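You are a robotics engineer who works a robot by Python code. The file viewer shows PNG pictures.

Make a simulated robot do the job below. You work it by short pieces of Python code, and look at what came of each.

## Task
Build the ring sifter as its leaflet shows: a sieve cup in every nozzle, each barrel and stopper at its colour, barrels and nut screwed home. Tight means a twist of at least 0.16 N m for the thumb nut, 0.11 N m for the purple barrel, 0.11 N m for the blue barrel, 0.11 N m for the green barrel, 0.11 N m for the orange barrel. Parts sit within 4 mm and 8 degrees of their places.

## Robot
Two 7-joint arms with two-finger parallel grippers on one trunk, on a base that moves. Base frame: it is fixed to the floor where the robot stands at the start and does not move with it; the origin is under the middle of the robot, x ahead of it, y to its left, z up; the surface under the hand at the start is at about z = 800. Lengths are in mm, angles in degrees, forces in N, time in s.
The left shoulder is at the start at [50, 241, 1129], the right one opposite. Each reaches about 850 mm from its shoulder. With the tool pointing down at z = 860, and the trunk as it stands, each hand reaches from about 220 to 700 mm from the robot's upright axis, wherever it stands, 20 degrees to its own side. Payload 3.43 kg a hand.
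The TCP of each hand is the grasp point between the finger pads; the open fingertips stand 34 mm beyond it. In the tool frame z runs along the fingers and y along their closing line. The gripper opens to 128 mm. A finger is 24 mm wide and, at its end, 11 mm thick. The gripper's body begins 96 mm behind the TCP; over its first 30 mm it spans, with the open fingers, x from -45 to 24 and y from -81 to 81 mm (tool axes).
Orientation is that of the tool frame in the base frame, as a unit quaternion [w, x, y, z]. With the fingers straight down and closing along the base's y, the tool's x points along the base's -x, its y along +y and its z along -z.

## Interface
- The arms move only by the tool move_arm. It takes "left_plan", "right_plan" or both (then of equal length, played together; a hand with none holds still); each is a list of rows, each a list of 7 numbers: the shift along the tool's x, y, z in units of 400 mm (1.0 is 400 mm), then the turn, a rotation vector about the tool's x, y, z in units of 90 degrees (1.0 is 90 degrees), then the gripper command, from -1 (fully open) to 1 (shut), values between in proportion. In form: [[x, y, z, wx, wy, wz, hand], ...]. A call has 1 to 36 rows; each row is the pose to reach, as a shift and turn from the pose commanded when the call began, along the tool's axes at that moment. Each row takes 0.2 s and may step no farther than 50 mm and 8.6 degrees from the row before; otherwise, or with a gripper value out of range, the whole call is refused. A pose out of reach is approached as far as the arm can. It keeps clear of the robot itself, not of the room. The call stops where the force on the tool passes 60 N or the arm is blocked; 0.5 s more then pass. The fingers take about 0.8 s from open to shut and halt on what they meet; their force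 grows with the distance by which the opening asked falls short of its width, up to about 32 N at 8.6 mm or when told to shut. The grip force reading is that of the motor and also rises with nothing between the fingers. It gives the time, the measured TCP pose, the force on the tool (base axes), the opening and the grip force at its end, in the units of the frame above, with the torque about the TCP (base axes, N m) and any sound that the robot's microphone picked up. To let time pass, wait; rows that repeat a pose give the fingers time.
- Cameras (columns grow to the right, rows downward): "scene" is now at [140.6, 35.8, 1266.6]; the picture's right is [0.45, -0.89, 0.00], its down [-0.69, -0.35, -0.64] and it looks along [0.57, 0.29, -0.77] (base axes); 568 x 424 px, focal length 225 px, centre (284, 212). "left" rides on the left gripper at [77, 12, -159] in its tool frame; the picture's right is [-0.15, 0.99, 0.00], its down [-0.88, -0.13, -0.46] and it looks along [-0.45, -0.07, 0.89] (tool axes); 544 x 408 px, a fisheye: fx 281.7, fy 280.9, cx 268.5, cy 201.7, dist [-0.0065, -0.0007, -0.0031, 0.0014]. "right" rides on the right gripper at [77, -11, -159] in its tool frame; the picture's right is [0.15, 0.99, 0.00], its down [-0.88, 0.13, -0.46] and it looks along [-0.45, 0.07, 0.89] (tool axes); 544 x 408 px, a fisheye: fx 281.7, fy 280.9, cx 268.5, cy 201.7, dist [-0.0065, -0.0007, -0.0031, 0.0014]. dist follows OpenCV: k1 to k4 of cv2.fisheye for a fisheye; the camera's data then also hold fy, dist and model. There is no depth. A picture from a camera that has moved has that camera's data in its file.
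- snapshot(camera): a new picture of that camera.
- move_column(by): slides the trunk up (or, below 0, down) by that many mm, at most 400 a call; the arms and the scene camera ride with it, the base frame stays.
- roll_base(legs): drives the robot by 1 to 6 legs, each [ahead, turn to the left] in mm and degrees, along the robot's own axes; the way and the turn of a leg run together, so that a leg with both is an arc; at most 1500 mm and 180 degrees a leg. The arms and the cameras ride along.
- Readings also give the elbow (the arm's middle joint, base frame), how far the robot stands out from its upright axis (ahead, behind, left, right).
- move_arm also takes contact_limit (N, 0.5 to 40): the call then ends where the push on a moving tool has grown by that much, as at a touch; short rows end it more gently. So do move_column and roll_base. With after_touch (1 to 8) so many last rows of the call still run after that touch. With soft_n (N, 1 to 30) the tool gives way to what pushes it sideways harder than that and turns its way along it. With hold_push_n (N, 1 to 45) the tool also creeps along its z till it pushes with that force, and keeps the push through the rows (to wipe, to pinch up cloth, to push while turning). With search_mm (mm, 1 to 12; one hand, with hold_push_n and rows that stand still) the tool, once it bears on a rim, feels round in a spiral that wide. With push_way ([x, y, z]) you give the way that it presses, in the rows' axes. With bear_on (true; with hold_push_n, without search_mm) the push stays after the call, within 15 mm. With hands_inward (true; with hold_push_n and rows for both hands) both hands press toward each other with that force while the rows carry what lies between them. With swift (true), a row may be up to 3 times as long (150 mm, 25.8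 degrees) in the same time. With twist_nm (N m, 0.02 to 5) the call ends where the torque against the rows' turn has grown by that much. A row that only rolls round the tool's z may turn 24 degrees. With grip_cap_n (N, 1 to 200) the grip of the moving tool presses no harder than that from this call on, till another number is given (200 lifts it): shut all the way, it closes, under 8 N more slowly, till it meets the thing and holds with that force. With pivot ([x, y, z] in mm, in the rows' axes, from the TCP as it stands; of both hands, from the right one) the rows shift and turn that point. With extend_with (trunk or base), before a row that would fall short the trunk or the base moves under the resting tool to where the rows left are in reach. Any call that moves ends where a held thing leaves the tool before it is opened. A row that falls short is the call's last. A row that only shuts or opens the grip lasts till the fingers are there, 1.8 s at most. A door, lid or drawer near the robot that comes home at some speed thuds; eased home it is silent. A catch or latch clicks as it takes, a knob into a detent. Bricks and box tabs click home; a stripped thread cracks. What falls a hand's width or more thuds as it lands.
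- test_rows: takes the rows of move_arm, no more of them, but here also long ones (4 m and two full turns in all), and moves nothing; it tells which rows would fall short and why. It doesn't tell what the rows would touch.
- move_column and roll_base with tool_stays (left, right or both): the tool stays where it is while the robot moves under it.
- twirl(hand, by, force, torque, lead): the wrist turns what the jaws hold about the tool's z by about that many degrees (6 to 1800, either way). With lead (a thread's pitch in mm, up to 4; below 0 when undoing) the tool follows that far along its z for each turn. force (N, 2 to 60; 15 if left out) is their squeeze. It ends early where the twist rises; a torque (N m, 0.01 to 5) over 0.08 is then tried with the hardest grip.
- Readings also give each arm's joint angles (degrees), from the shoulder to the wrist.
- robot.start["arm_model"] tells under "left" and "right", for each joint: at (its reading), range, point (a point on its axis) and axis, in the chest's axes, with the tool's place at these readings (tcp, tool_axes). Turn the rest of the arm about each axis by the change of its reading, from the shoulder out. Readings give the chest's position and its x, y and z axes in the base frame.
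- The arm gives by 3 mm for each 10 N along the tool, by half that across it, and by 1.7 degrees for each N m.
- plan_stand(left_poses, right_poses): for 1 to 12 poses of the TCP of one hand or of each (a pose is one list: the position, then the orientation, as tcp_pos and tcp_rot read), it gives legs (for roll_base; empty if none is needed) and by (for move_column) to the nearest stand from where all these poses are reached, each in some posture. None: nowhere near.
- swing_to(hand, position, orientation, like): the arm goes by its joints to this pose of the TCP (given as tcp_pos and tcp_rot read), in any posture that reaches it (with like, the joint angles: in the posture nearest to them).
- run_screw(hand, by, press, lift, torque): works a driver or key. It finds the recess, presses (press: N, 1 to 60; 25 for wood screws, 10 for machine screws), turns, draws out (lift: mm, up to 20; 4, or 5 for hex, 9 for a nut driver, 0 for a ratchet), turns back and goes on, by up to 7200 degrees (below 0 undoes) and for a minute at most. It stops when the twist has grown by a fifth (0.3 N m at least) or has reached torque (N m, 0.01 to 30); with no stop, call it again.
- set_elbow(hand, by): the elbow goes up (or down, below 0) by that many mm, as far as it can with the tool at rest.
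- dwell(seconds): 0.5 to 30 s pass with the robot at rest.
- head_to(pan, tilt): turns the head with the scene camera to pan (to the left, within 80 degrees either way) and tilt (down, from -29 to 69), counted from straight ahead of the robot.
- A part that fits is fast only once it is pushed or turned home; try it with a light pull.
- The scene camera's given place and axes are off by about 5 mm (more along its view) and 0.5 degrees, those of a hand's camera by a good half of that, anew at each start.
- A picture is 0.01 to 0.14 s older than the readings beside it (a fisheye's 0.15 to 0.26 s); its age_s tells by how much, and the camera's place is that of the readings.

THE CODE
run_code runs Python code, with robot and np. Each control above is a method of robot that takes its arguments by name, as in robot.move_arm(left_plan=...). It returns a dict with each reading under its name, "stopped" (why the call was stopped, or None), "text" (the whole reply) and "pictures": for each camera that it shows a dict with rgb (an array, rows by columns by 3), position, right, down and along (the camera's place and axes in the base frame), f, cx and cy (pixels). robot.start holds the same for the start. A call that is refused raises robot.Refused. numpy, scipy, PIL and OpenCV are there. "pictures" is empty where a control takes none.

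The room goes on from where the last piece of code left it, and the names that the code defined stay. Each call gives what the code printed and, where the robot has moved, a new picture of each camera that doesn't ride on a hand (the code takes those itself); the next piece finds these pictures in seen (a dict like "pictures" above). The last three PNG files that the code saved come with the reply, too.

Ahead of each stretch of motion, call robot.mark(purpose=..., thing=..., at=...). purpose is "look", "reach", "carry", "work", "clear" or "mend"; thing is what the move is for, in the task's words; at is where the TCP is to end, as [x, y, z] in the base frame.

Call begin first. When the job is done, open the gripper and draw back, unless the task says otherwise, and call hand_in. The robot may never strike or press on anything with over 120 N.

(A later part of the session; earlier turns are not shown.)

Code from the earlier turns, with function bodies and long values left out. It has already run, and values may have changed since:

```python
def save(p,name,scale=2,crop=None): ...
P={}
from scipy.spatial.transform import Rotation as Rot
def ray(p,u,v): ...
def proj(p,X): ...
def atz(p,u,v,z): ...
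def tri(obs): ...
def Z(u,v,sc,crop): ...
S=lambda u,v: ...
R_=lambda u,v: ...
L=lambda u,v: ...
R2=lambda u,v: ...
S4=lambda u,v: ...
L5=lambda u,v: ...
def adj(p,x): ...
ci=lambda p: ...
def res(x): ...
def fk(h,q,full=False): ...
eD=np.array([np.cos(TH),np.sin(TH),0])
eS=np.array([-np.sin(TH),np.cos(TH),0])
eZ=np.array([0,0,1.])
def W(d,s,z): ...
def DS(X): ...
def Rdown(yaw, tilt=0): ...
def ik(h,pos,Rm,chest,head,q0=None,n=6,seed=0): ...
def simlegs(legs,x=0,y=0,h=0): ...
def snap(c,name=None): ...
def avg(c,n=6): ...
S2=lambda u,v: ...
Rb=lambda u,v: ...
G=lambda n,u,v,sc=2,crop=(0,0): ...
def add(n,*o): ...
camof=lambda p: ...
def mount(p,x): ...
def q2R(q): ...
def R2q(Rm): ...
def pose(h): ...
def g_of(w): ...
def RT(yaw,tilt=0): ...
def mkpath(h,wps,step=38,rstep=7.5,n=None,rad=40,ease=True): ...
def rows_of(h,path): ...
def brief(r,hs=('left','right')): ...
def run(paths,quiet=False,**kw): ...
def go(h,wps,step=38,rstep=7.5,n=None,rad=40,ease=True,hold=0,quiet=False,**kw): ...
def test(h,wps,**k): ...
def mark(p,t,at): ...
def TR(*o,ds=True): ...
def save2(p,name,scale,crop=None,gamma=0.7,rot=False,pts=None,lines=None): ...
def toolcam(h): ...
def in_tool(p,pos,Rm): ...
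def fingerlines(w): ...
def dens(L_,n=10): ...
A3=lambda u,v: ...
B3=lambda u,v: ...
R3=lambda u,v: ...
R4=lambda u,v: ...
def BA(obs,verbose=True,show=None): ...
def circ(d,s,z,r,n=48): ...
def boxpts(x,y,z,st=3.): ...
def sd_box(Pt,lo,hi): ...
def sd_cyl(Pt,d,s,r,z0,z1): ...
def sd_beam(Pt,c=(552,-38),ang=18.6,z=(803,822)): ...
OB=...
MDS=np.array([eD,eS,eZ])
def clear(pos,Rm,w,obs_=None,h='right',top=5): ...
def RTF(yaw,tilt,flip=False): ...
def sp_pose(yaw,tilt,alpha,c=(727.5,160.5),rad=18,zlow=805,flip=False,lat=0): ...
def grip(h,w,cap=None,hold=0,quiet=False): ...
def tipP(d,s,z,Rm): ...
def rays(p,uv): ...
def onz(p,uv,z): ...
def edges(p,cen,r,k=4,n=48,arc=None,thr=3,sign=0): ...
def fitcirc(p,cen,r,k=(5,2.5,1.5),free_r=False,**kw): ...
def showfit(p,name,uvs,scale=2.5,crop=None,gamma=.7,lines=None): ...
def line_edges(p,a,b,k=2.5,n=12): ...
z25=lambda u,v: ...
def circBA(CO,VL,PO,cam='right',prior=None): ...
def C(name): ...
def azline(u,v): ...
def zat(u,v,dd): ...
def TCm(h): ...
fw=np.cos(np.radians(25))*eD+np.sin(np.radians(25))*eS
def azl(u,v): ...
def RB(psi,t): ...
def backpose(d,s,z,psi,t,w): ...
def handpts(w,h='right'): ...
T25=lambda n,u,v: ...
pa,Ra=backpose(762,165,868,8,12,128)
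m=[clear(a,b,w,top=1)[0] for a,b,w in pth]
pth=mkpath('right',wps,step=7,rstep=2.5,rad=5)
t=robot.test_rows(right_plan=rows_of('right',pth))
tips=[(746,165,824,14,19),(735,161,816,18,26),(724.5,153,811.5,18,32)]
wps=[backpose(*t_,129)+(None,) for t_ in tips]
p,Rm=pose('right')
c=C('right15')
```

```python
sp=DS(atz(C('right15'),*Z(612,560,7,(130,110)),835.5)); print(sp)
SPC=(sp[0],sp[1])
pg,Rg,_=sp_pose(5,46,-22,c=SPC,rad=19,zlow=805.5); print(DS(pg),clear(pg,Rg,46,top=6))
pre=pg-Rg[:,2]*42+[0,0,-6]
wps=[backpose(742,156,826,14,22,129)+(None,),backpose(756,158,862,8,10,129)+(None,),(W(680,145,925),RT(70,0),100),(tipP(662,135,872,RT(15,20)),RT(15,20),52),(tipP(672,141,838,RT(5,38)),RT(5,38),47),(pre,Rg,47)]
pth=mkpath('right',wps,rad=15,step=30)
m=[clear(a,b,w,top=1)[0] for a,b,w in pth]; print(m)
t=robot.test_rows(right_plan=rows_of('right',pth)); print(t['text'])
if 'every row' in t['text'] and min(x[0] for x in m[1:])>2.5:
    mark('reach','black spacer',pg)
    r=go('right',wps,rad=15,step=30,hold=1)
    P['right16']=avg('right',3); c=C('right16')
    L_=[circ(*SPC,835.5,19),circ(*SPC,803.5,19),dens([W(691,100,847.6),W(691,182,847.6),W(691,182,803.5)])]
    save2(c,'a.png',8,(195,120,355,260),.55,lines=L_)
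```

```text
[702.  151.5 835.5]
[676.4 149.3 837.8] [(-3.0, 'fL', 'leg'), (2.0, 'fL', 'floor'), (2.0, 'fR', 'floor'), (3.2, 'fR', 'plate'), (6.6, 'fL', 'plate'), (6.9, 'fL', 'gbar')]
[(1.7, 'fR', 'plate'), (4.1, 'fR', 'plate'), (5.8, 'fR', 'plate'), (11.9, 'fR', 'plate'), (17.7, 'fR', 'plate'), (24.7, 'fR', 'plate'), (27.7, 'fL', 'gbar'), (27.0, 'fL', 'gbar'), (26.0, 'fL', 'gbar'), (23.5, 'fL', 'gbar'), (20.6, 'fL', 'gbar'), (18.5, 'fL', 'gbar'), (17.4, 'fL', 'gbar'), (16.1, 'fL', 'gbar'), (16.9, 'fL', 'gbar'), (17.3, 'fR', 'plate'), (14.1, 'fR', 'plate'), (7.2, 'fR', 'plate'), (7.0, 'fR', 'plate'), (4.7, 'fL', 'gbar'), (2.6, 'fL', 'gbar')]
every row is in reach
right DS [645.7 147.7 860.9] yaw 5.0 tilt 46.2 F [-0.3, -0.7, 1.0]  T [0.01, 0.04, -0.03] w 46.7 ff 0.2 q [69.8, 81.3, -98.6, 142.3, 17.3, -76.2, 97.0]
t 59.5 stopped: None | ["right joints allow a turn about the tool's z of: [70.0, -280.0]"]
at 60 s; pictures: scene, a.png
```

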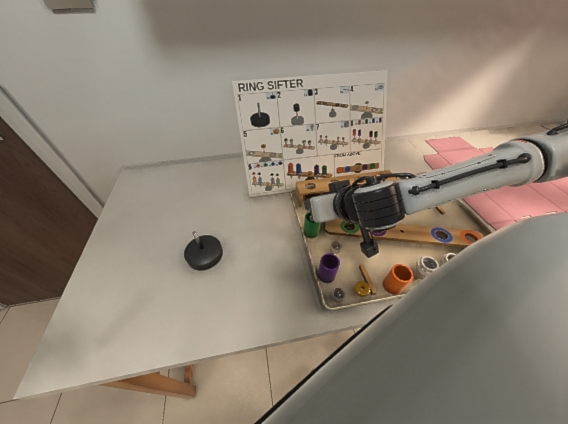

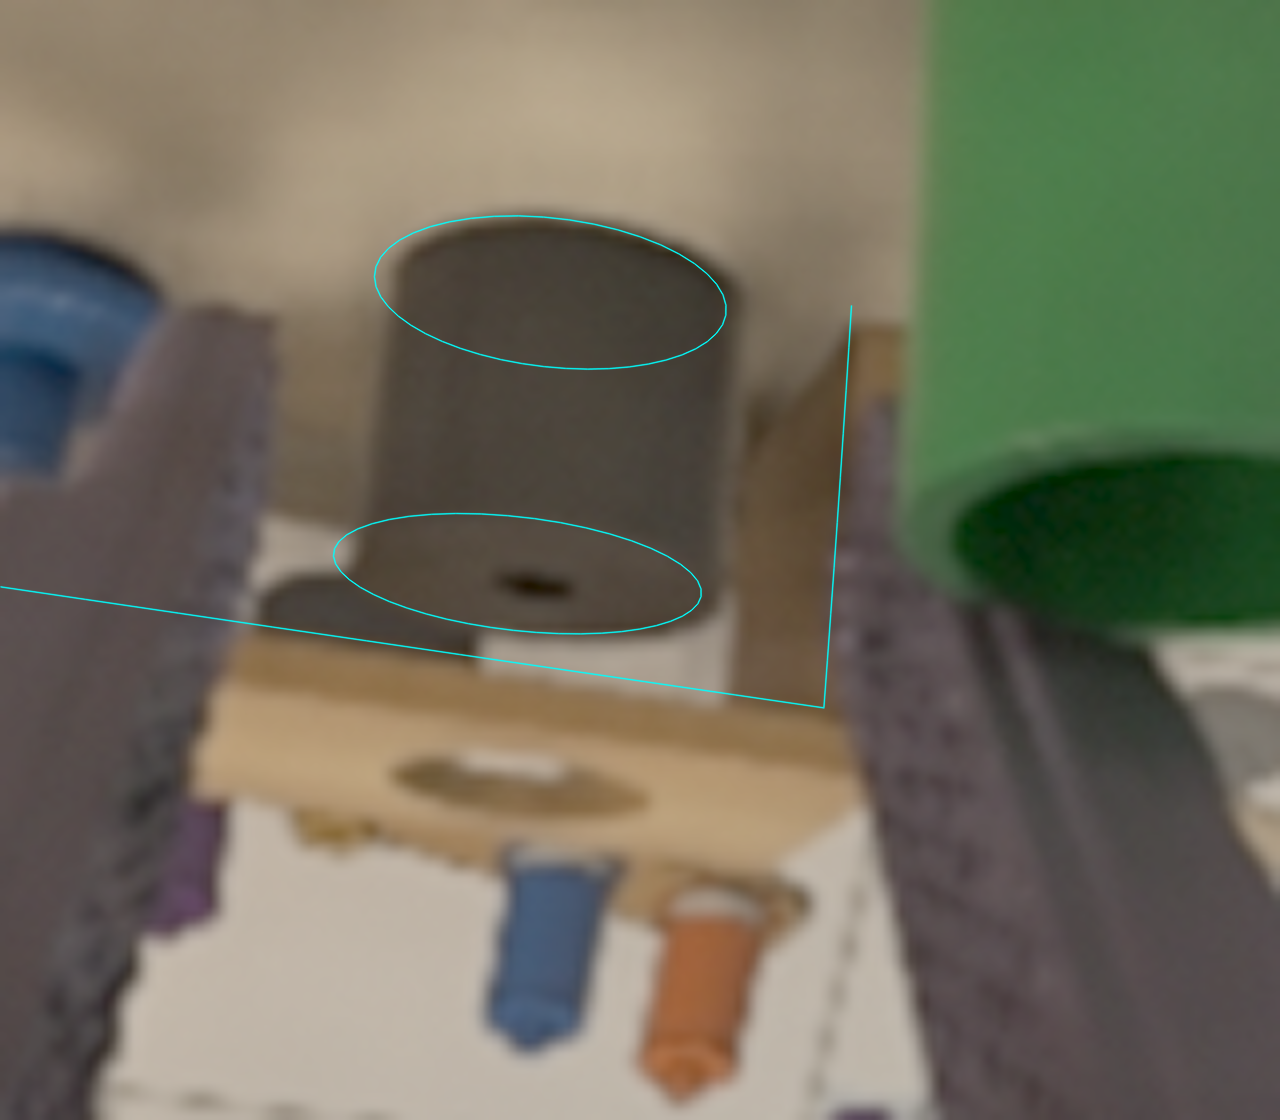

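```python
SPC=(703.5,153.5); yw=20; fw=np.cos(np.radians(yw))*eD+np.sin(np.radians(yw))*eS; lf=np.cross(eZ,fw)
p0,Rg,_=sp_pose(yw,57,0,c=SPC,rad=18.6,zlow=805,lat=-2.0)
pg=p0+fw*7-lf*3.2
wps=[(p0-fw*22+[0,0,5],Rg,41),(p0-fw*2,Rg,41),(pg,Rg,41)]
pth=mkpath('right',wps,rad=6,step=8,rstep=5)
m=[clear(a,b,w+1,top=1)[0] for a,b,w in pth]; print(m, clear(pg,Rg,42,top=6))
t=robot.test_rows(right_plan=rows_of('right',pth)); print(t['text'])
if 'every row' in t['text']:
    r=go('right',wps[:1],step=12,rstep=5,hold=1)
    P['right17']=avg('right',3); c=C('right17')
    L_=[circ(*SPC,835.5,18.6),circ(*SPC,803.5,18.6),dens([W(691,100,847.6),W(691,182,847.6),W(691,182,803.5)])]
    save2(c,'a.png',8,(195,120,355,260),.55,lines=L_)
```

```text
[(0.1, 'fL', 'gbar'), (-3.3, 'fL', 'gbar'), (-5.3, 'fL', 'gbar'), (0.3, 'fL', 'gbar'), (-1.3, 'cam', 'obar'), (4.3, 'fL', 'floor'), (2.6, 'fL', 'floor'), (1.1, 'fL', 'leg'), (0.9, 'fL', 'leg'), (-0.4, 'fR', 'plate')] [(-0.4, 'fR', 'plate'), (0.9, 'fL', 'leg'), (1.5, 'fL', 'floor'), (1.5, 'fR', 'floor'), (6.8, 'fR', 'bstop'), (7.8, 'fL', 'gbar')]
every row is in reach
right DS [654.7 137.6 854.6] yaw 19.8 tilt 57.2 F [6.7, 5.7, 35.0]  T [0.54, 1.52, -0.36] w 42.0 ff 1.2 q [62.1, 93.2, -103.8, 138.9, -11.6, -49.5, 102.0]
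t 61.2 stopped: None | ["right joints allow a turn about the tool's z of: [70.0, -270.0]"]
at 61 s; pictures: scene, a.png
```

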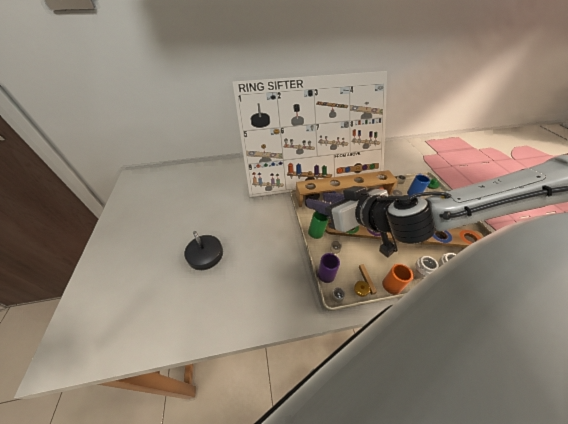

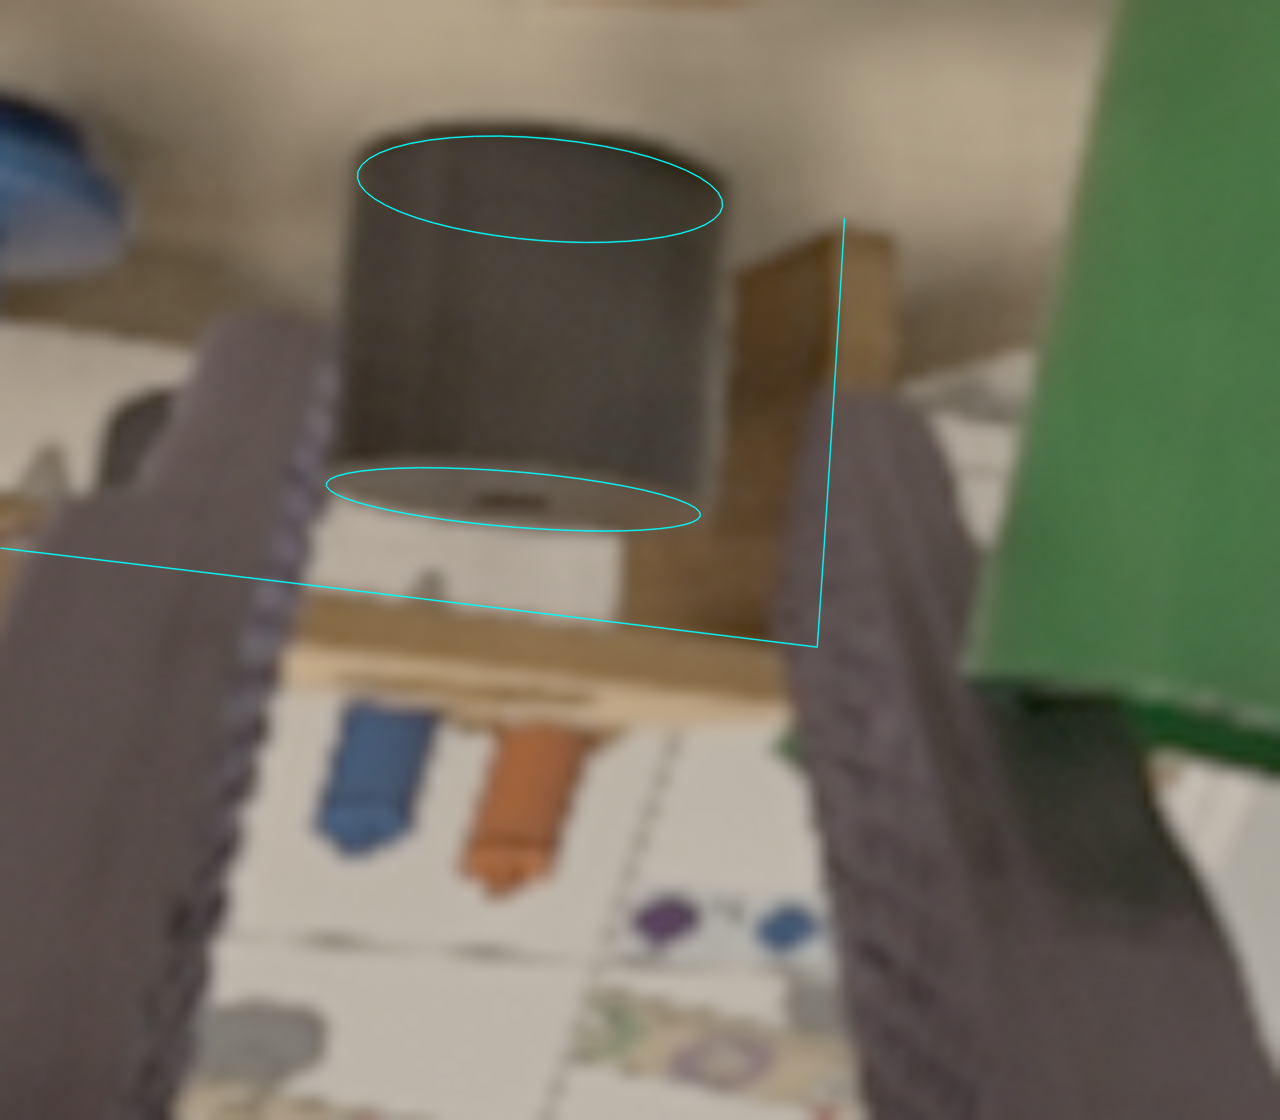

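```python
p,Rm=pose('right')
mark('mend','green barrel: lift the finger off its rim',p+[0,0,10])
r=go('right',[(p+[0,0,20]+eS*2,None,None)],n=8,ease=False,hold=1)
P['right18']=avg('right',2); c=C('right18')
L_=[circ(*SPC,835.5,18.6),circ(604,180,859.5,19.2),circ(604,180,803.5,19.2)]
save2(c,'a.png',2.5,None,.6,lines=L_)
P['scene18']=avg('scene',3); save2(C('scene18'),'b.png',10,(285,160,385,260),.7)
```

```text
right DS [650.7 134.6 858. ] yaw 20.1 tilt 56.7 F [0.2, 0.5, -0.2]  T [0.02, 0.01, -0.01] w 41.6 ff 0.1 q [62.0, 93.9, -103.3, 140.6, -10.1, -51.4, 98.8]
t 63.2 stopped: None | ["right joints allow a turn about the tool's z of: [70.0, -270.0]"]
at 63 s; pictures: scene, a.png, b.png
```

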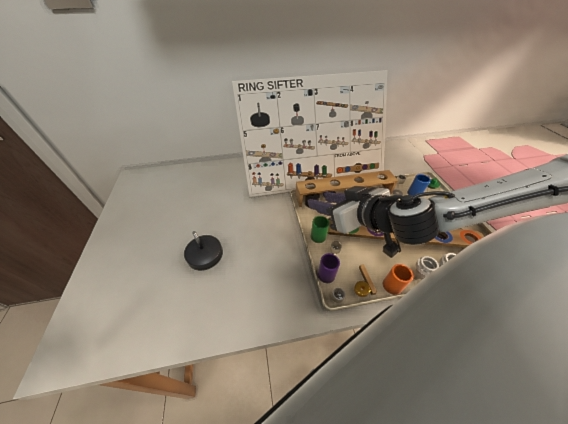

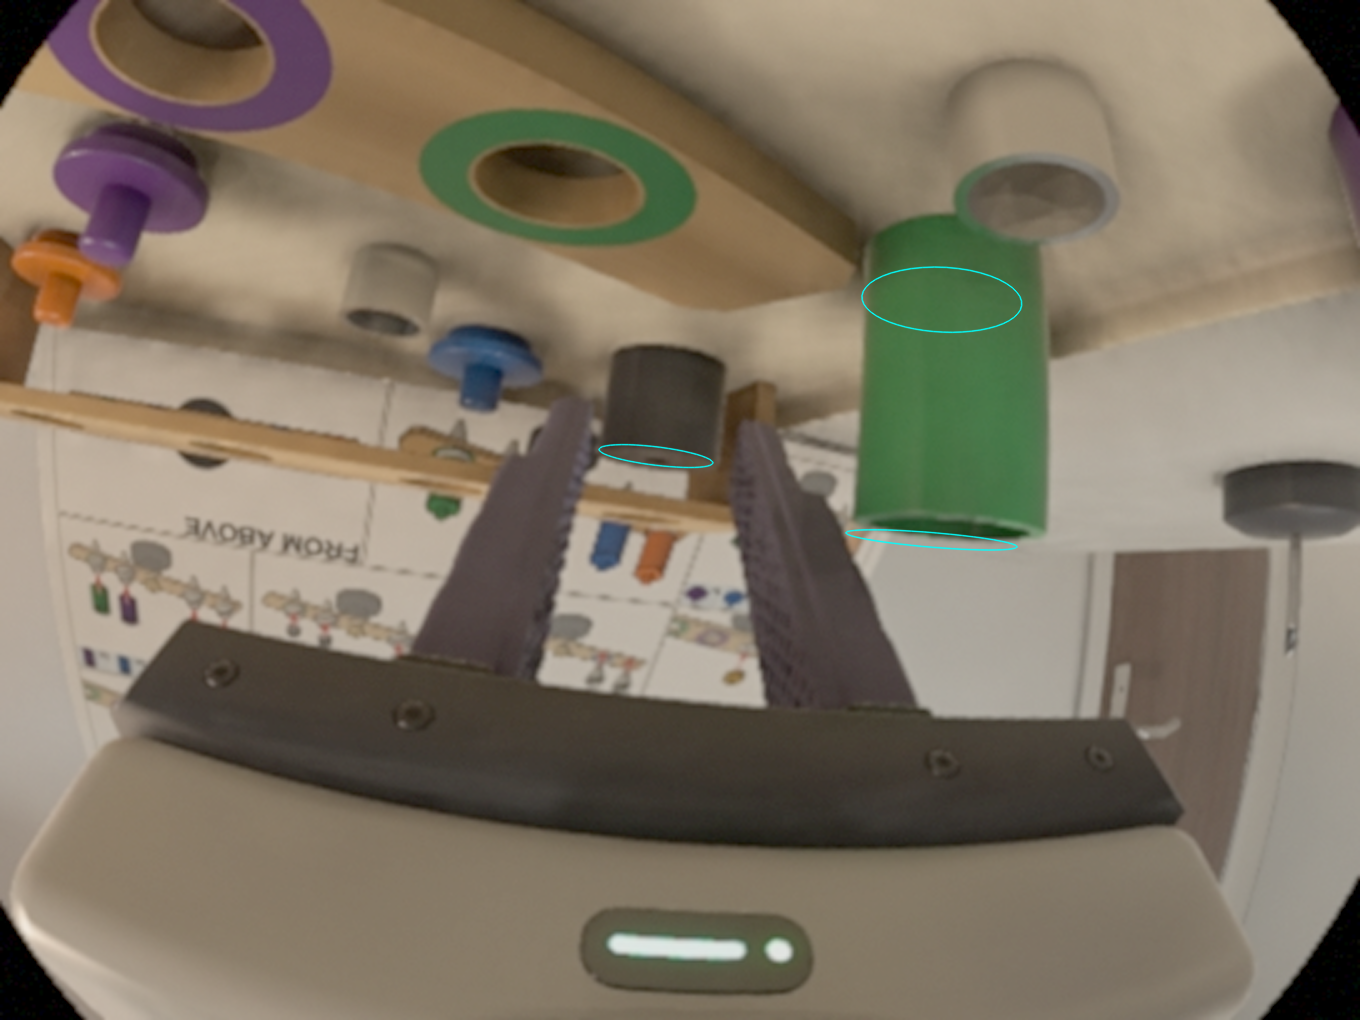

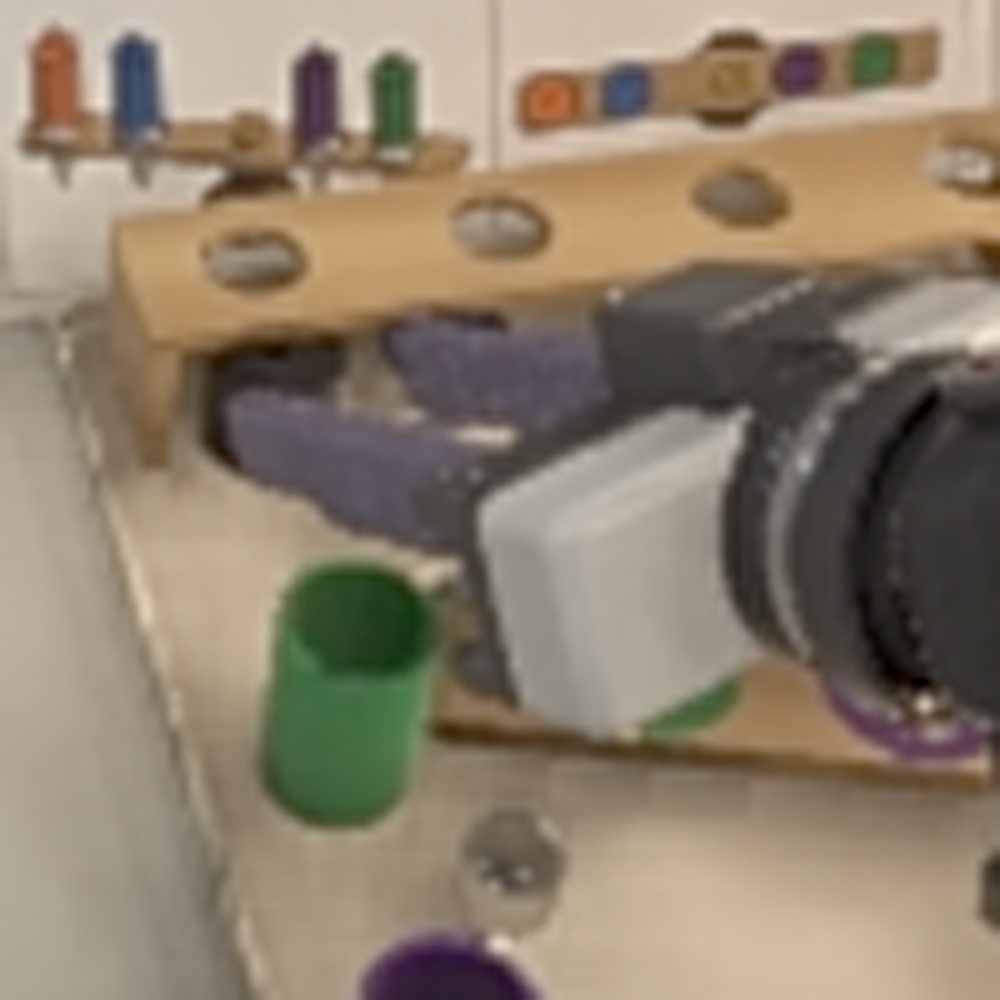

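```python
c=C('right18'); o=DS(c['position'])
def azp(c,u,v): d=rays(c,[(u,v)])[0]; return np.arctan2(d@eS,d@eD)
aL=azp(c,*z25(1048,400));aR=azp(c,*z25(863,380)); rng=19.3/np.sin((aL-aR)/2); am=(aL+aR)/2
print(o[0]+rng*np.cos(am),o[1]+rng*np.sin(am))
print(DS(atz(C('scene18'),*Z(357,620,10,(285,160)),859.5)),'before',DS(atz(C('scene15'),*Z(278,672,10,(285,150)),859.5)))
GB=(o[0]+rng*np.cos(am),o[1]+rng*np.sin(am))
OB['gbar']=lambda p:sd_cyl(p,GB[0],GB[1],19.3,803,860)
print('now',clear(*pose('right'),42))
for yw,t in[(20,57),(20,55),(24,58),(16,53)]:
    fw=np.cos(np.radians(yw))*eD+np.sin(np.radians(yw))*eS; lf=np.cross(eZ,fw)
    p0,Rg,_=sp_pose(yw,t,0,c=SPC,rad=18.6,zlow=805,lat=-2.0); pg=p0+fw*7-lf*3.2
    print(yw,t,clear(p0-Rg[:,2]*14,Rg,42,top=3),clear(pg,Rg,42,top=6))
```

```text
590.348748905282 170.9170964193811
[589.6 165.9 859.5] before [607.3 180.4 859.5]
now [(-2.4, 'fR', 'plate'), (4.9, 'fL', 'gbar'), (13.7, 'cam', 'obar'), (14.6, 'fL', 'plate'), (19.1, 'fL', 'leg')]
20 57 [(0.9, 'fL', 'gbar'), (4.8, 'fR', 'plate'), (6.2, 'cam', 'obar')] [(-0.4, 'fR', 'plate'), (0.9, 'fL', 'leg'), (1.5, 'fL', 'floor'), (1.5, 'fR', 'floor'), (5.3, 'fL', 'gbar'), (6.1, 'body', 'gbar')]
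20 55 [(2.2, 'fL', 'gbar'), (4.0, 'fR', 'plate'), (9.5, 'fL', 'floor')] [(-1.2, 'fR', 'plate'), (0.9, 'fL', 'leg'), (1.5, 'fL', 'floor'), (1.5, 'fR', 'floor'), (6.8, 'fR', 'bstop'), (7.0, 'fL', 'gbar')]
24 58 [(3.5, 'fR', 'plate'), (6.3, 'cam', 'obar'), (7.6, 'fL', 'gbar')] [(-1.1, 'fR', 'plate'), (1.2, 'fL', 'leg'), (1.5, 'fL', 'floor'), (1.5, 'fR', 'floor'), (6.0, 'fR', 'bstop'), (7.8, 'body', 'gbar')]
16 53 [(1.2, 'fL', 'gbar'), (5.0, 'fR', 'plate'), (7.1, 'fL', 'leg')] [(-0.0, 'fR', 'plate'), (0.8, 'fL', 'leg'), (1.5, 'fL', 'floor'), (1.5, 'fR', 'floor'), (6.4, 'fL', 'gbar'), (7.3, 'fR', 'bstop')]
at 63 s; pictures: none, as the robot has not moved
```

```python
GB=(590,169)
yw,t=22,56.5
fw=np.cos(np.radians(yw))*eD+np.sin(np.radians(yw))*eS; lf=np.cross(eZ,fw)
p0,Rg,_=sp_pose(yw,t,0,c=SPC,rad=18.6,zlow=805,lat=-2.2); pg=p0+fw*6.5-lf*2.6
wps=[(p0-Rg[:,2]*17-lf*1+[0,0,-1],Rg,None),(p0-fw*3+[0,0,.7],Rg,None),(pg,Rg,None)]
pth=mkpath('right',wps,rad=4,step=4,rstep=2)
m=[clear(a,b,42,top=2) for a,b,w in pth]
for x in m: print(x)
gb=min(clear(a,b,42,{'g':OB['gbar'],'o':OB['obar']},top=1)[0][0] for a,b,w in pth); print(gb)
if gb>2:
    mark('reach','black spacer',pg)
    r=go('right',wps,rad=4,step=4,rstep=2,contact_limit=3); print(DS(pg))
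    P['right19']=avg('right',3); c=C('right19')
    L_=[circ(*SPC,835.5,18.6),circ(*SPC,803.5,18.6),dens([W(691,100,847.6),W(691,182,847.6),W(691,182,803.5)])]
    save2(c,'a.png',8,(195,120,355,260),.55,lines=L_)
```

```text
[(-1.5, 'fR', 'plate'), (3.8, 'fL', 'gbar')]
[(-0.5, 'fR', 'plate'), (2.9, 'fL', 'gbar')]
[(0.9, 'fR', 'plate'), (2.7, 'fL', 'gbar')]
[(2.6, 'fR', 'plate'), (2.9, 'fL', 'gbar')]
[(3.5, 'fL', 'gbar'), (3.8, 'fR', 'plate')]
[(3.6, 'fL', 'gbar'), (4.4, 'fR', 'plate')]
[(3.3, 'fL', 'gbar'), (4.5, 'fR', 'plate')]
[(3.1, 'fL', 'gbar'), (3.4, 'fL', 'floor')]
[(1.8, 'fL', 'leg'), (2.2, 'fL', 'floor')]
[(0.8, 'fR', 'plate'), (1.3, 'fL', 'leg')]
[(-0.5, 'fR', 'plate'), (1.0, 'fL', 'leg')]
[(-0.6, 'fR', 'plate'), (0.8, 'fL', 'leg')]
2.7
right DS [680.4 139.4 835.5] yaw 22.2 tilt 56.9 F [0.6, 0.4, -0.3]  T [0.02, 0.04, 0.0] w 41.6 ff 0.1 q [61.3, 89.9, -103.0, 132.4, -12.0, -45.7, 100.4]
t 66.0 stopped: None | ["right joints allow a turn about the tool's z of: [70.0, -270.0]"]
[678.9 138.4 833.8]
at 66 s; pictures: scene, a.png
```

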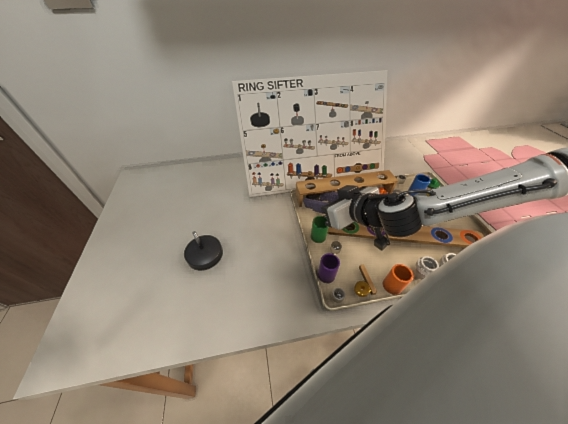

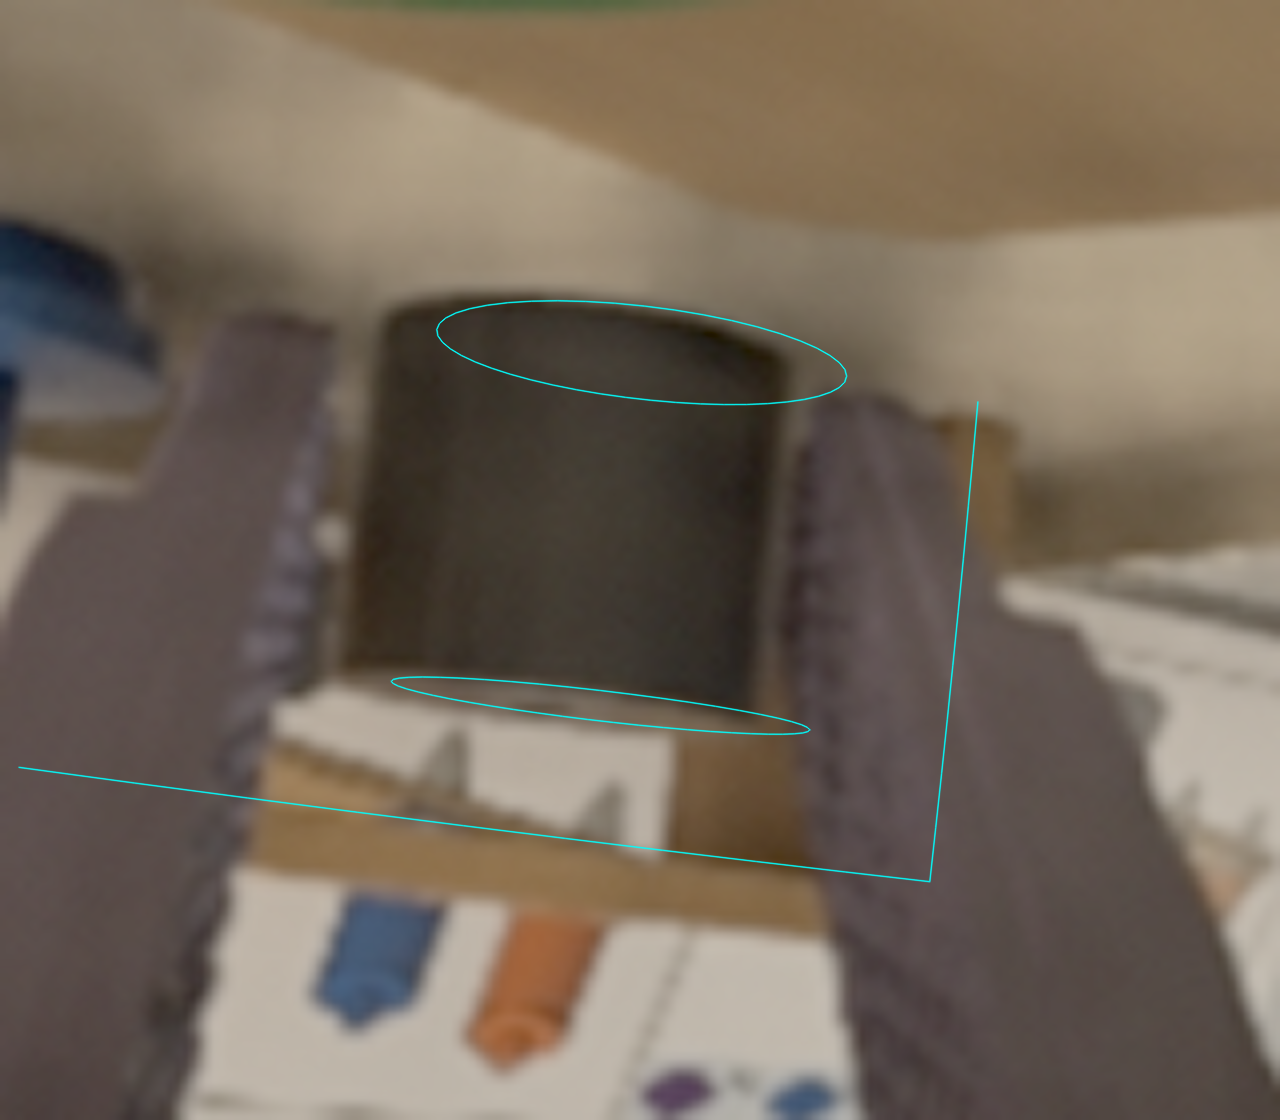

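```python
r=grip('right',20,16)
P['right20']=avg('right',3); c=C('right20'); save2(c,'a.png',8,(195,120,355,260),.55)
```

```text
right DS [681.  137.8 833.2] yaw 22.1 tilt 56.9 F [0.6, 0.0, 0.0] [0.16, 0.09, 0.05] T [-0.04, 0.03, -0.02] w 38.3 ff 14.5 q [61.2, 89.8, -103.1, 132.3, -12.2, -45.8, 100.5]
t 67.0 stopped: None | ["right joints allow a turn about the tool's z of: [70.0, -270.0]"]
at 67 s; pictures: scene, a.png
```

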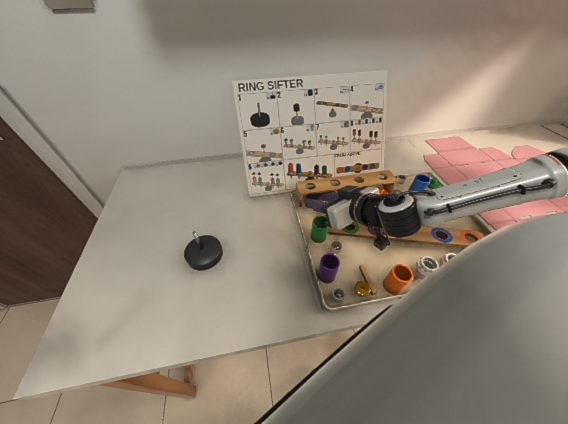

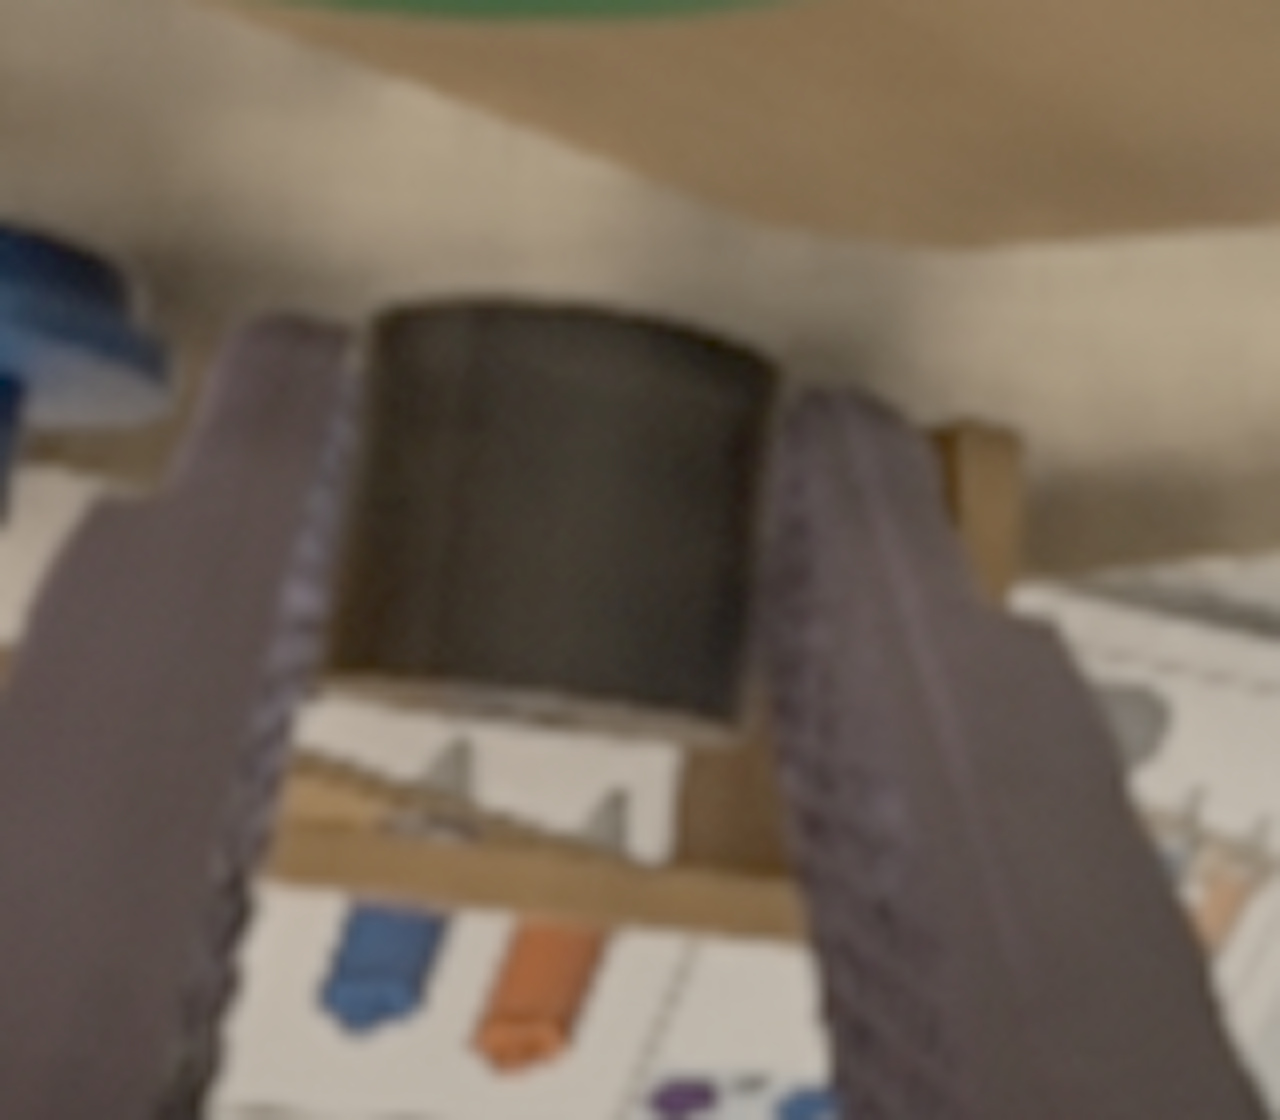

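```python
p,Rm=pose('right'); c=C('right20')
# held spacer: centre of its foot in the tool frame
o=DS(c['position']); aL=azp(c,*Z(779,380,8,(195,120))); aR=azp(c,*Z(370,325,8,(195,120))); am=(aL+aR)/2; rng=19/np.sin((aL-aR)/2)
print('by width',o[0]+rng*np.cos(am),o[1]+rng*np.sin(am)); fr=DS(atz(c,*Z(580,303,8,(195,120)),803.5)); rng2=np.hypot(*(fr-o)[:2])+19; print('by foot',o[0]+rng2*np.cos(am),o[1]+rng2*np.sin(am))
rg=(704.8-o[0])/np.cos(am); foot=W(704.8,o[1]+rg*np.sin(am),803.5); HELD=Rm.T@(foot-p); print(DS(foot),HELD)
sp_pts=(np.r_[circ(0,0,0,19),circ(0,0,16,19),circ(0,0,32,19)]+foot-p)@Rm
def clearH(a,b,w,pts,top=2,obs_=None):
    Pt=((pts@b.T)+a)@MDS.T
    return sorted(clear(a,b,w,obs_,top=top)+[(round(float(f(Pt).min()),1),'held',k) for k,f in (obs_ or OB).items()])[:top]
STUD=np.array([589.6,442.5,889.5])
OB['stud']=lambda q:np.minimum(sd_cyl(q,STUD[0],STUD[1],3,800,889.5),sd_cyl(q,STUD[0],STUD[1],43,800,828))
Rs=Rot.from_euler('z',23,degrees=True).as_matrix()@Rm
hov=W(STUD[0],STUD[1],902)-Rs@HELD
w1=p+W(-37,-13,8)
wps1=[(p+W(-8,-3,1.5),None,None),(w1,None,None)]
wps2=[(w1+W(0,0,50),RT(24,48),None),(W(655,230,920),RT(32,42),None),(W(610,350,940),RT(42,50),None),(hov,Rs,None)]
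pth=mkpath('right',wps1+wps2,rad=6,step=10,rstep=4)
for a,b,w in pth[:16]: print(DS(a),clearH(a,b,39,sp_pts,3))
print(min(clearH(a,b,39,sp_pts,1)[0] for a,b,w in pth[16:]))
test('right',wps1+wps2,rad=10)
```

```text
by width 711.1470838487473 150.0575275694819
by foot 705.858223245322 147.64732432756279
[704.8 147.2 803.5] [10.91618504 -0.27195863 37.64957529]
[675.9 135.9 834.1] [(0.6, 'fR', 'plate'), (0.9, 'held', 'floor'), (2.0, 'fL', 'floor')]
[666.7 132.7 836.1] [(2.9, 'held', 'floor'), (3.9, 'fL', 'floor'), (4.0, 'fR', 'floor')]
[657.5 129.5 838.2] [(1.4, 'cam', 'obar'), (5.0, 'held', 'floor'), (6.0, 'fL', 'floor')]
[648.4 126.4 840.3] [(-3.1, 'cam', 'obar'), (5.0, 'held', 'plate'), (6.7, 'fL', 'gbar')]
[644.  124.8 846.5] [(1.0, 'cam', 'obar'), (4.2, 'held', 'plate'), (6.5, 'fL', 'gbar')]
[644.  124.8 856.4] [(3.6, 'fR', 'plate'), (5.6, 'held', 'plate'), (7.4, 'fL', 'gbar')]
[644.  124.8 866.4] [(4.2, 'fR', 'plate'), (5.5, 'held', 'plate'), (11.7, 'fL', 'gbar')]
[644.  124.8 876.4] [(7.9, 'held', 'plate'), (9.7, 'fR', 'plate'), (17.5, 'fL', 'gbar')]
[644.  124.9 886.3] [(8.7, 'held', 'plate'), (15.6, 'fR', 'plate'), (24.8, 'fL', 'gbar')]
[644.5 129.7 892.5] [(9.5, 'held', 'plate'), (19.1, 'fR', 'plate'), (29.0, 'fL', 'gbar')]
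[645.5 139.3 895.2] [(10.0, 'held', 'plate'), (19.9, 'fR', 'plate'), (27.2, 'held', 'leg')]
[646.5 148.8 897.8] [(11.0, 'held', 'plate'), (20.7, 'fR', 'plate'), (21.7, 'held', 'leg')]
[647.5 158.4 900.4] [(12.4, 'held', 'plate'), (18.7, 'held', 'leg'), (21.6, 'fR', 'plate')]
[648.5 167.9 903. ] [(14.0, 'held', 'plate'), (18.7, 'held', 'leg'), (22.8, 'fR', 'plate')]
[649.5 177.5 905.6] [(15.9, 'held', 'plate'), (20.6, 'held', 'leg'), (24.2, 'fR', 'plate')]
[650.5 187.  908.2] [(18.9, 'held', 'plate'), (23.6, 'held', 'leg'), (25.8, 'fR', 'plate')]
(13.5, 'held', 'stud')
every row is in reach
at 67 s; pictures: scene
```

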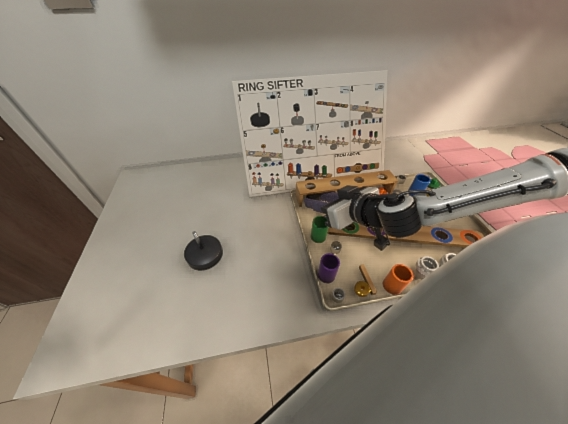

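```python
def at_held(d,s,z,Rm,H=None): return W(d,s,z)-Rm@(HELD if H is None else H)
wps1=[(at_held(695,144,806,RT(22,56)),RT(22,56),None),(at_held(664,135,811,RT(23,48)),RT(23,48),None),(at_held(660,137,850,RT(24,44)),RT(24,44),None)]
pth=mkpath('right',wps1,rad=6,step=8,rstep=3)
m=[clearH(a,b,39,sp_pts,1)[0] for a,b,w in pth]; print(m)
if min(x[0] for x in m[3:])>2.5:
    mark('carry','black spacer onto the stud',hov)
    r=go('right',wps1,rad=6,step=8,rstep=3,contact_limit=5)
    if not r['stopped']:
        wps2=[(at_held(658,175,895,RT(27,42)),RT(27,42),None),(at_held(620,340,920,RT(40,48)),RT(40,48),None),(hov,Rs,None)]
        pth=mkpath('right',wps2); m=min(clearH(a,b,39,sp_pts,1)[0] for a,b,w in pth); print(m)
        t=robot.test_rows(right_plan=rows_of('right',pth)); print(t['text'])
        if m[0]>5 and 'every row' in t['text']:
            r=go('right',wps2,hold=1)
    P['right21']=avg('right',3);P['left21']=avg('left',3);P['scene21']=avg('scene',3)
    save2(C('right21'),'a.png',6,(170,30,370,230),.6); save2(C('left21'),'b.png',10,(40,190,160,290),.7)
```

```text
[(0.4, 'fR', 'plate'), (2.3, 'held', 'floor'), (2.9, 'held', 'floor'), (3.5, 'held', 'floor'), (4.2, 'held', 'floor'), (5.1, 'fL', 'gbar'), (4.2, 'held', 'plate'), (4.6, 'fR', 'plate'), (5.2, 'fR', 'plate'), (8.7, 'held', 'plate'), (11.1, 'held', 'plate'), (12.5, 'held', 'plate')]
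right DS [640.5 132.4 883.9] yaw 23.9 tilt 43.9 F [-0.7, -0.9, -0.7]  T [0.0, 0.0, 0.02] w 38.1 ff 14.6 q [65.3, 99.3, -88.4, 142.5, 31.4, -48.5, 68.9]
t 70.7 stopped: None | ["right joints allow a turn about the tool's z of: [110.0, -250.0]"]
(15.1, 'held', 'stud')
right hand would fall short: row 4, 5 (row 4: joint 4 at its end (1 is at the shoulder); short by 22.0 mm and 2.0 degrees; another posture of the arm reaches the last pose; with extend_with the robot looks for a place from which the rows are in reach)
at 71 s; pictures: scene, a.png, b.png
```

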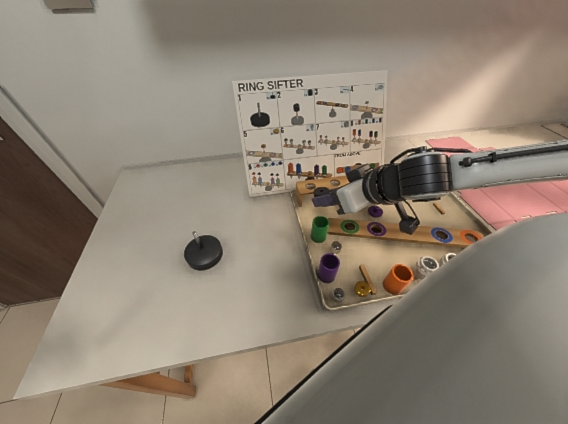

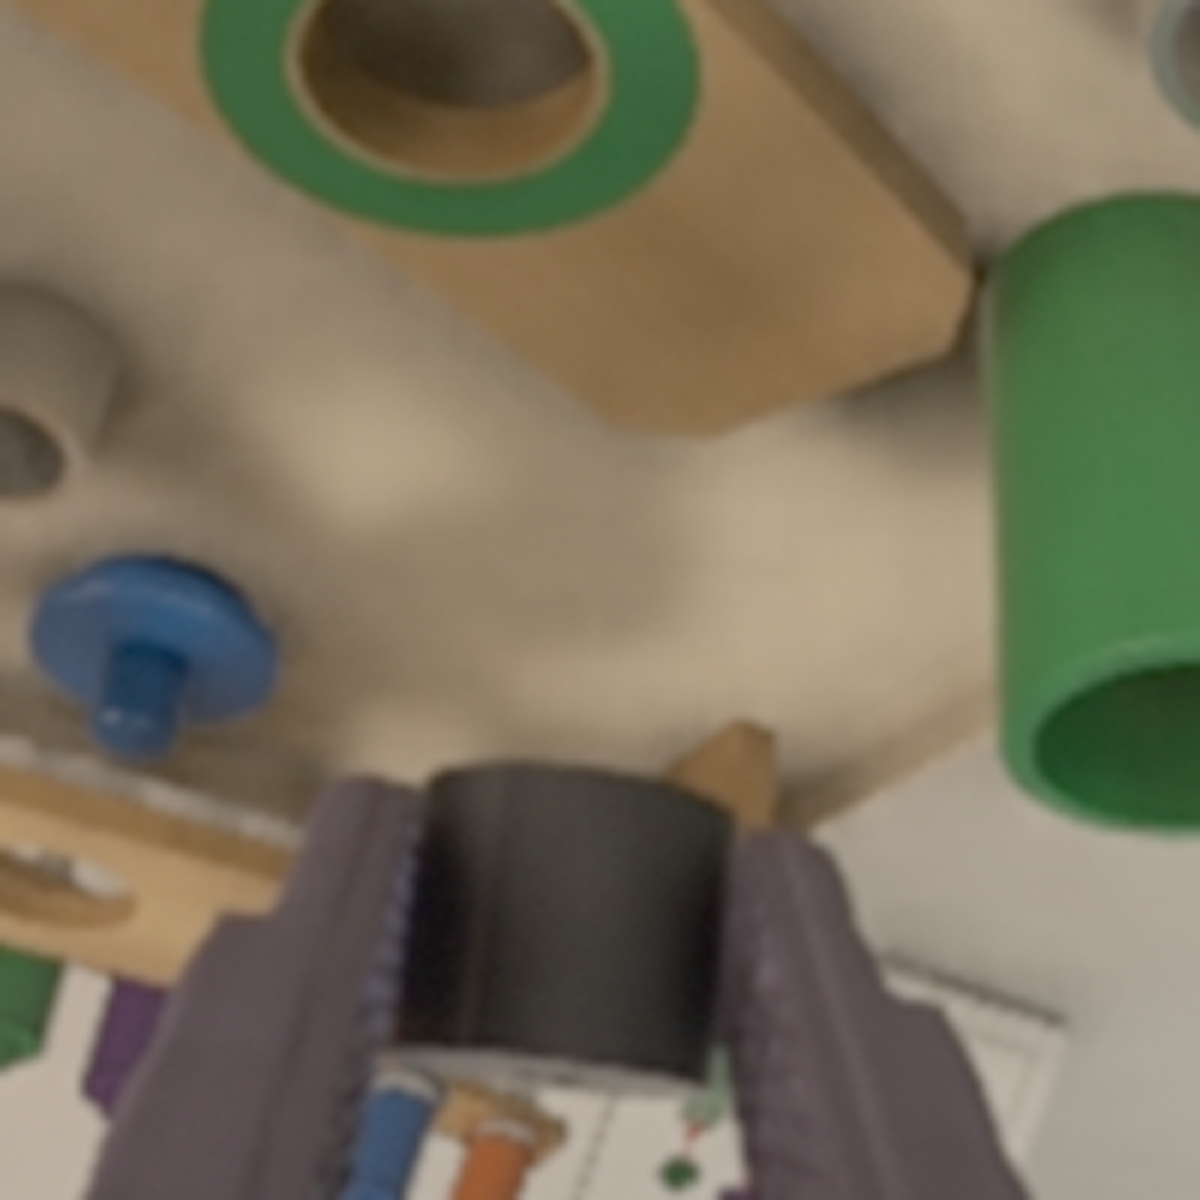

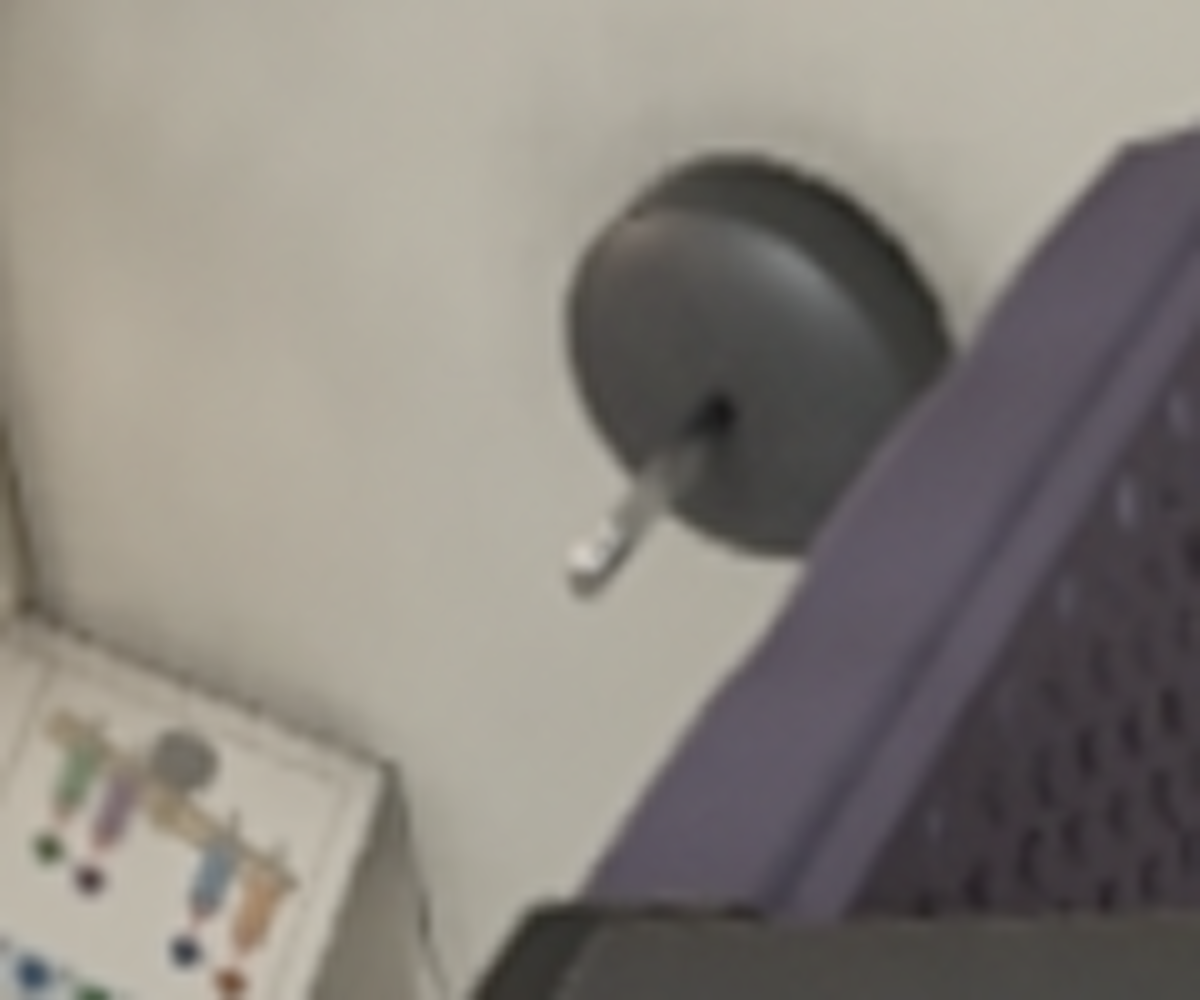

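```python
wps2=[(at_held(668,150,888,RT(25,36)),RT(25,36),None),(at_held(675,260,905,RT(32,38)),RT(32,38),None),(at_held(635,385,918,RT(42,50)),RT(42,50),None),(hov,Rs,None)]
pth=mkpath('right',wps2); m=min(clearH(a,b,39,sp_pts,1)[0] for a,b,w in pth); print(m)
t=robot.test_rows(right_plan=rows_of('right',pth)); print(t['text'])
if m[0]>5 and 'every row' in t['text']:
    r=go('right',wps2,hold=1)
    P['right21']=avg('right',3);P['left21']=avg('left',3);P['scene21']=avg('scene',3)
    save2(C('right21'),'a.png',6,(170,30,370,230),.6); save2(C('left21'),'b.png',10,(40,190,160,290),.7)
```

```text
(13.6, 'held', 'plate')
every row is in reach
right DS [572.8 424.6 934.7] yaw 44.9 tilt 56.8 F [0.1, -0.1, -0.2]  T [-0.01, -0.03, -0.03] w 38.1 ff 15.0 q [67.2, 43.0, -84.1, 137.6, 17.0, -78.9, 75.9]
t 73.3 stopped: None | ["right joints allow a turn about the tool's z of: [160.0, -310.0]"]
at 73 s; pictures: scene, a.png, b.png
```

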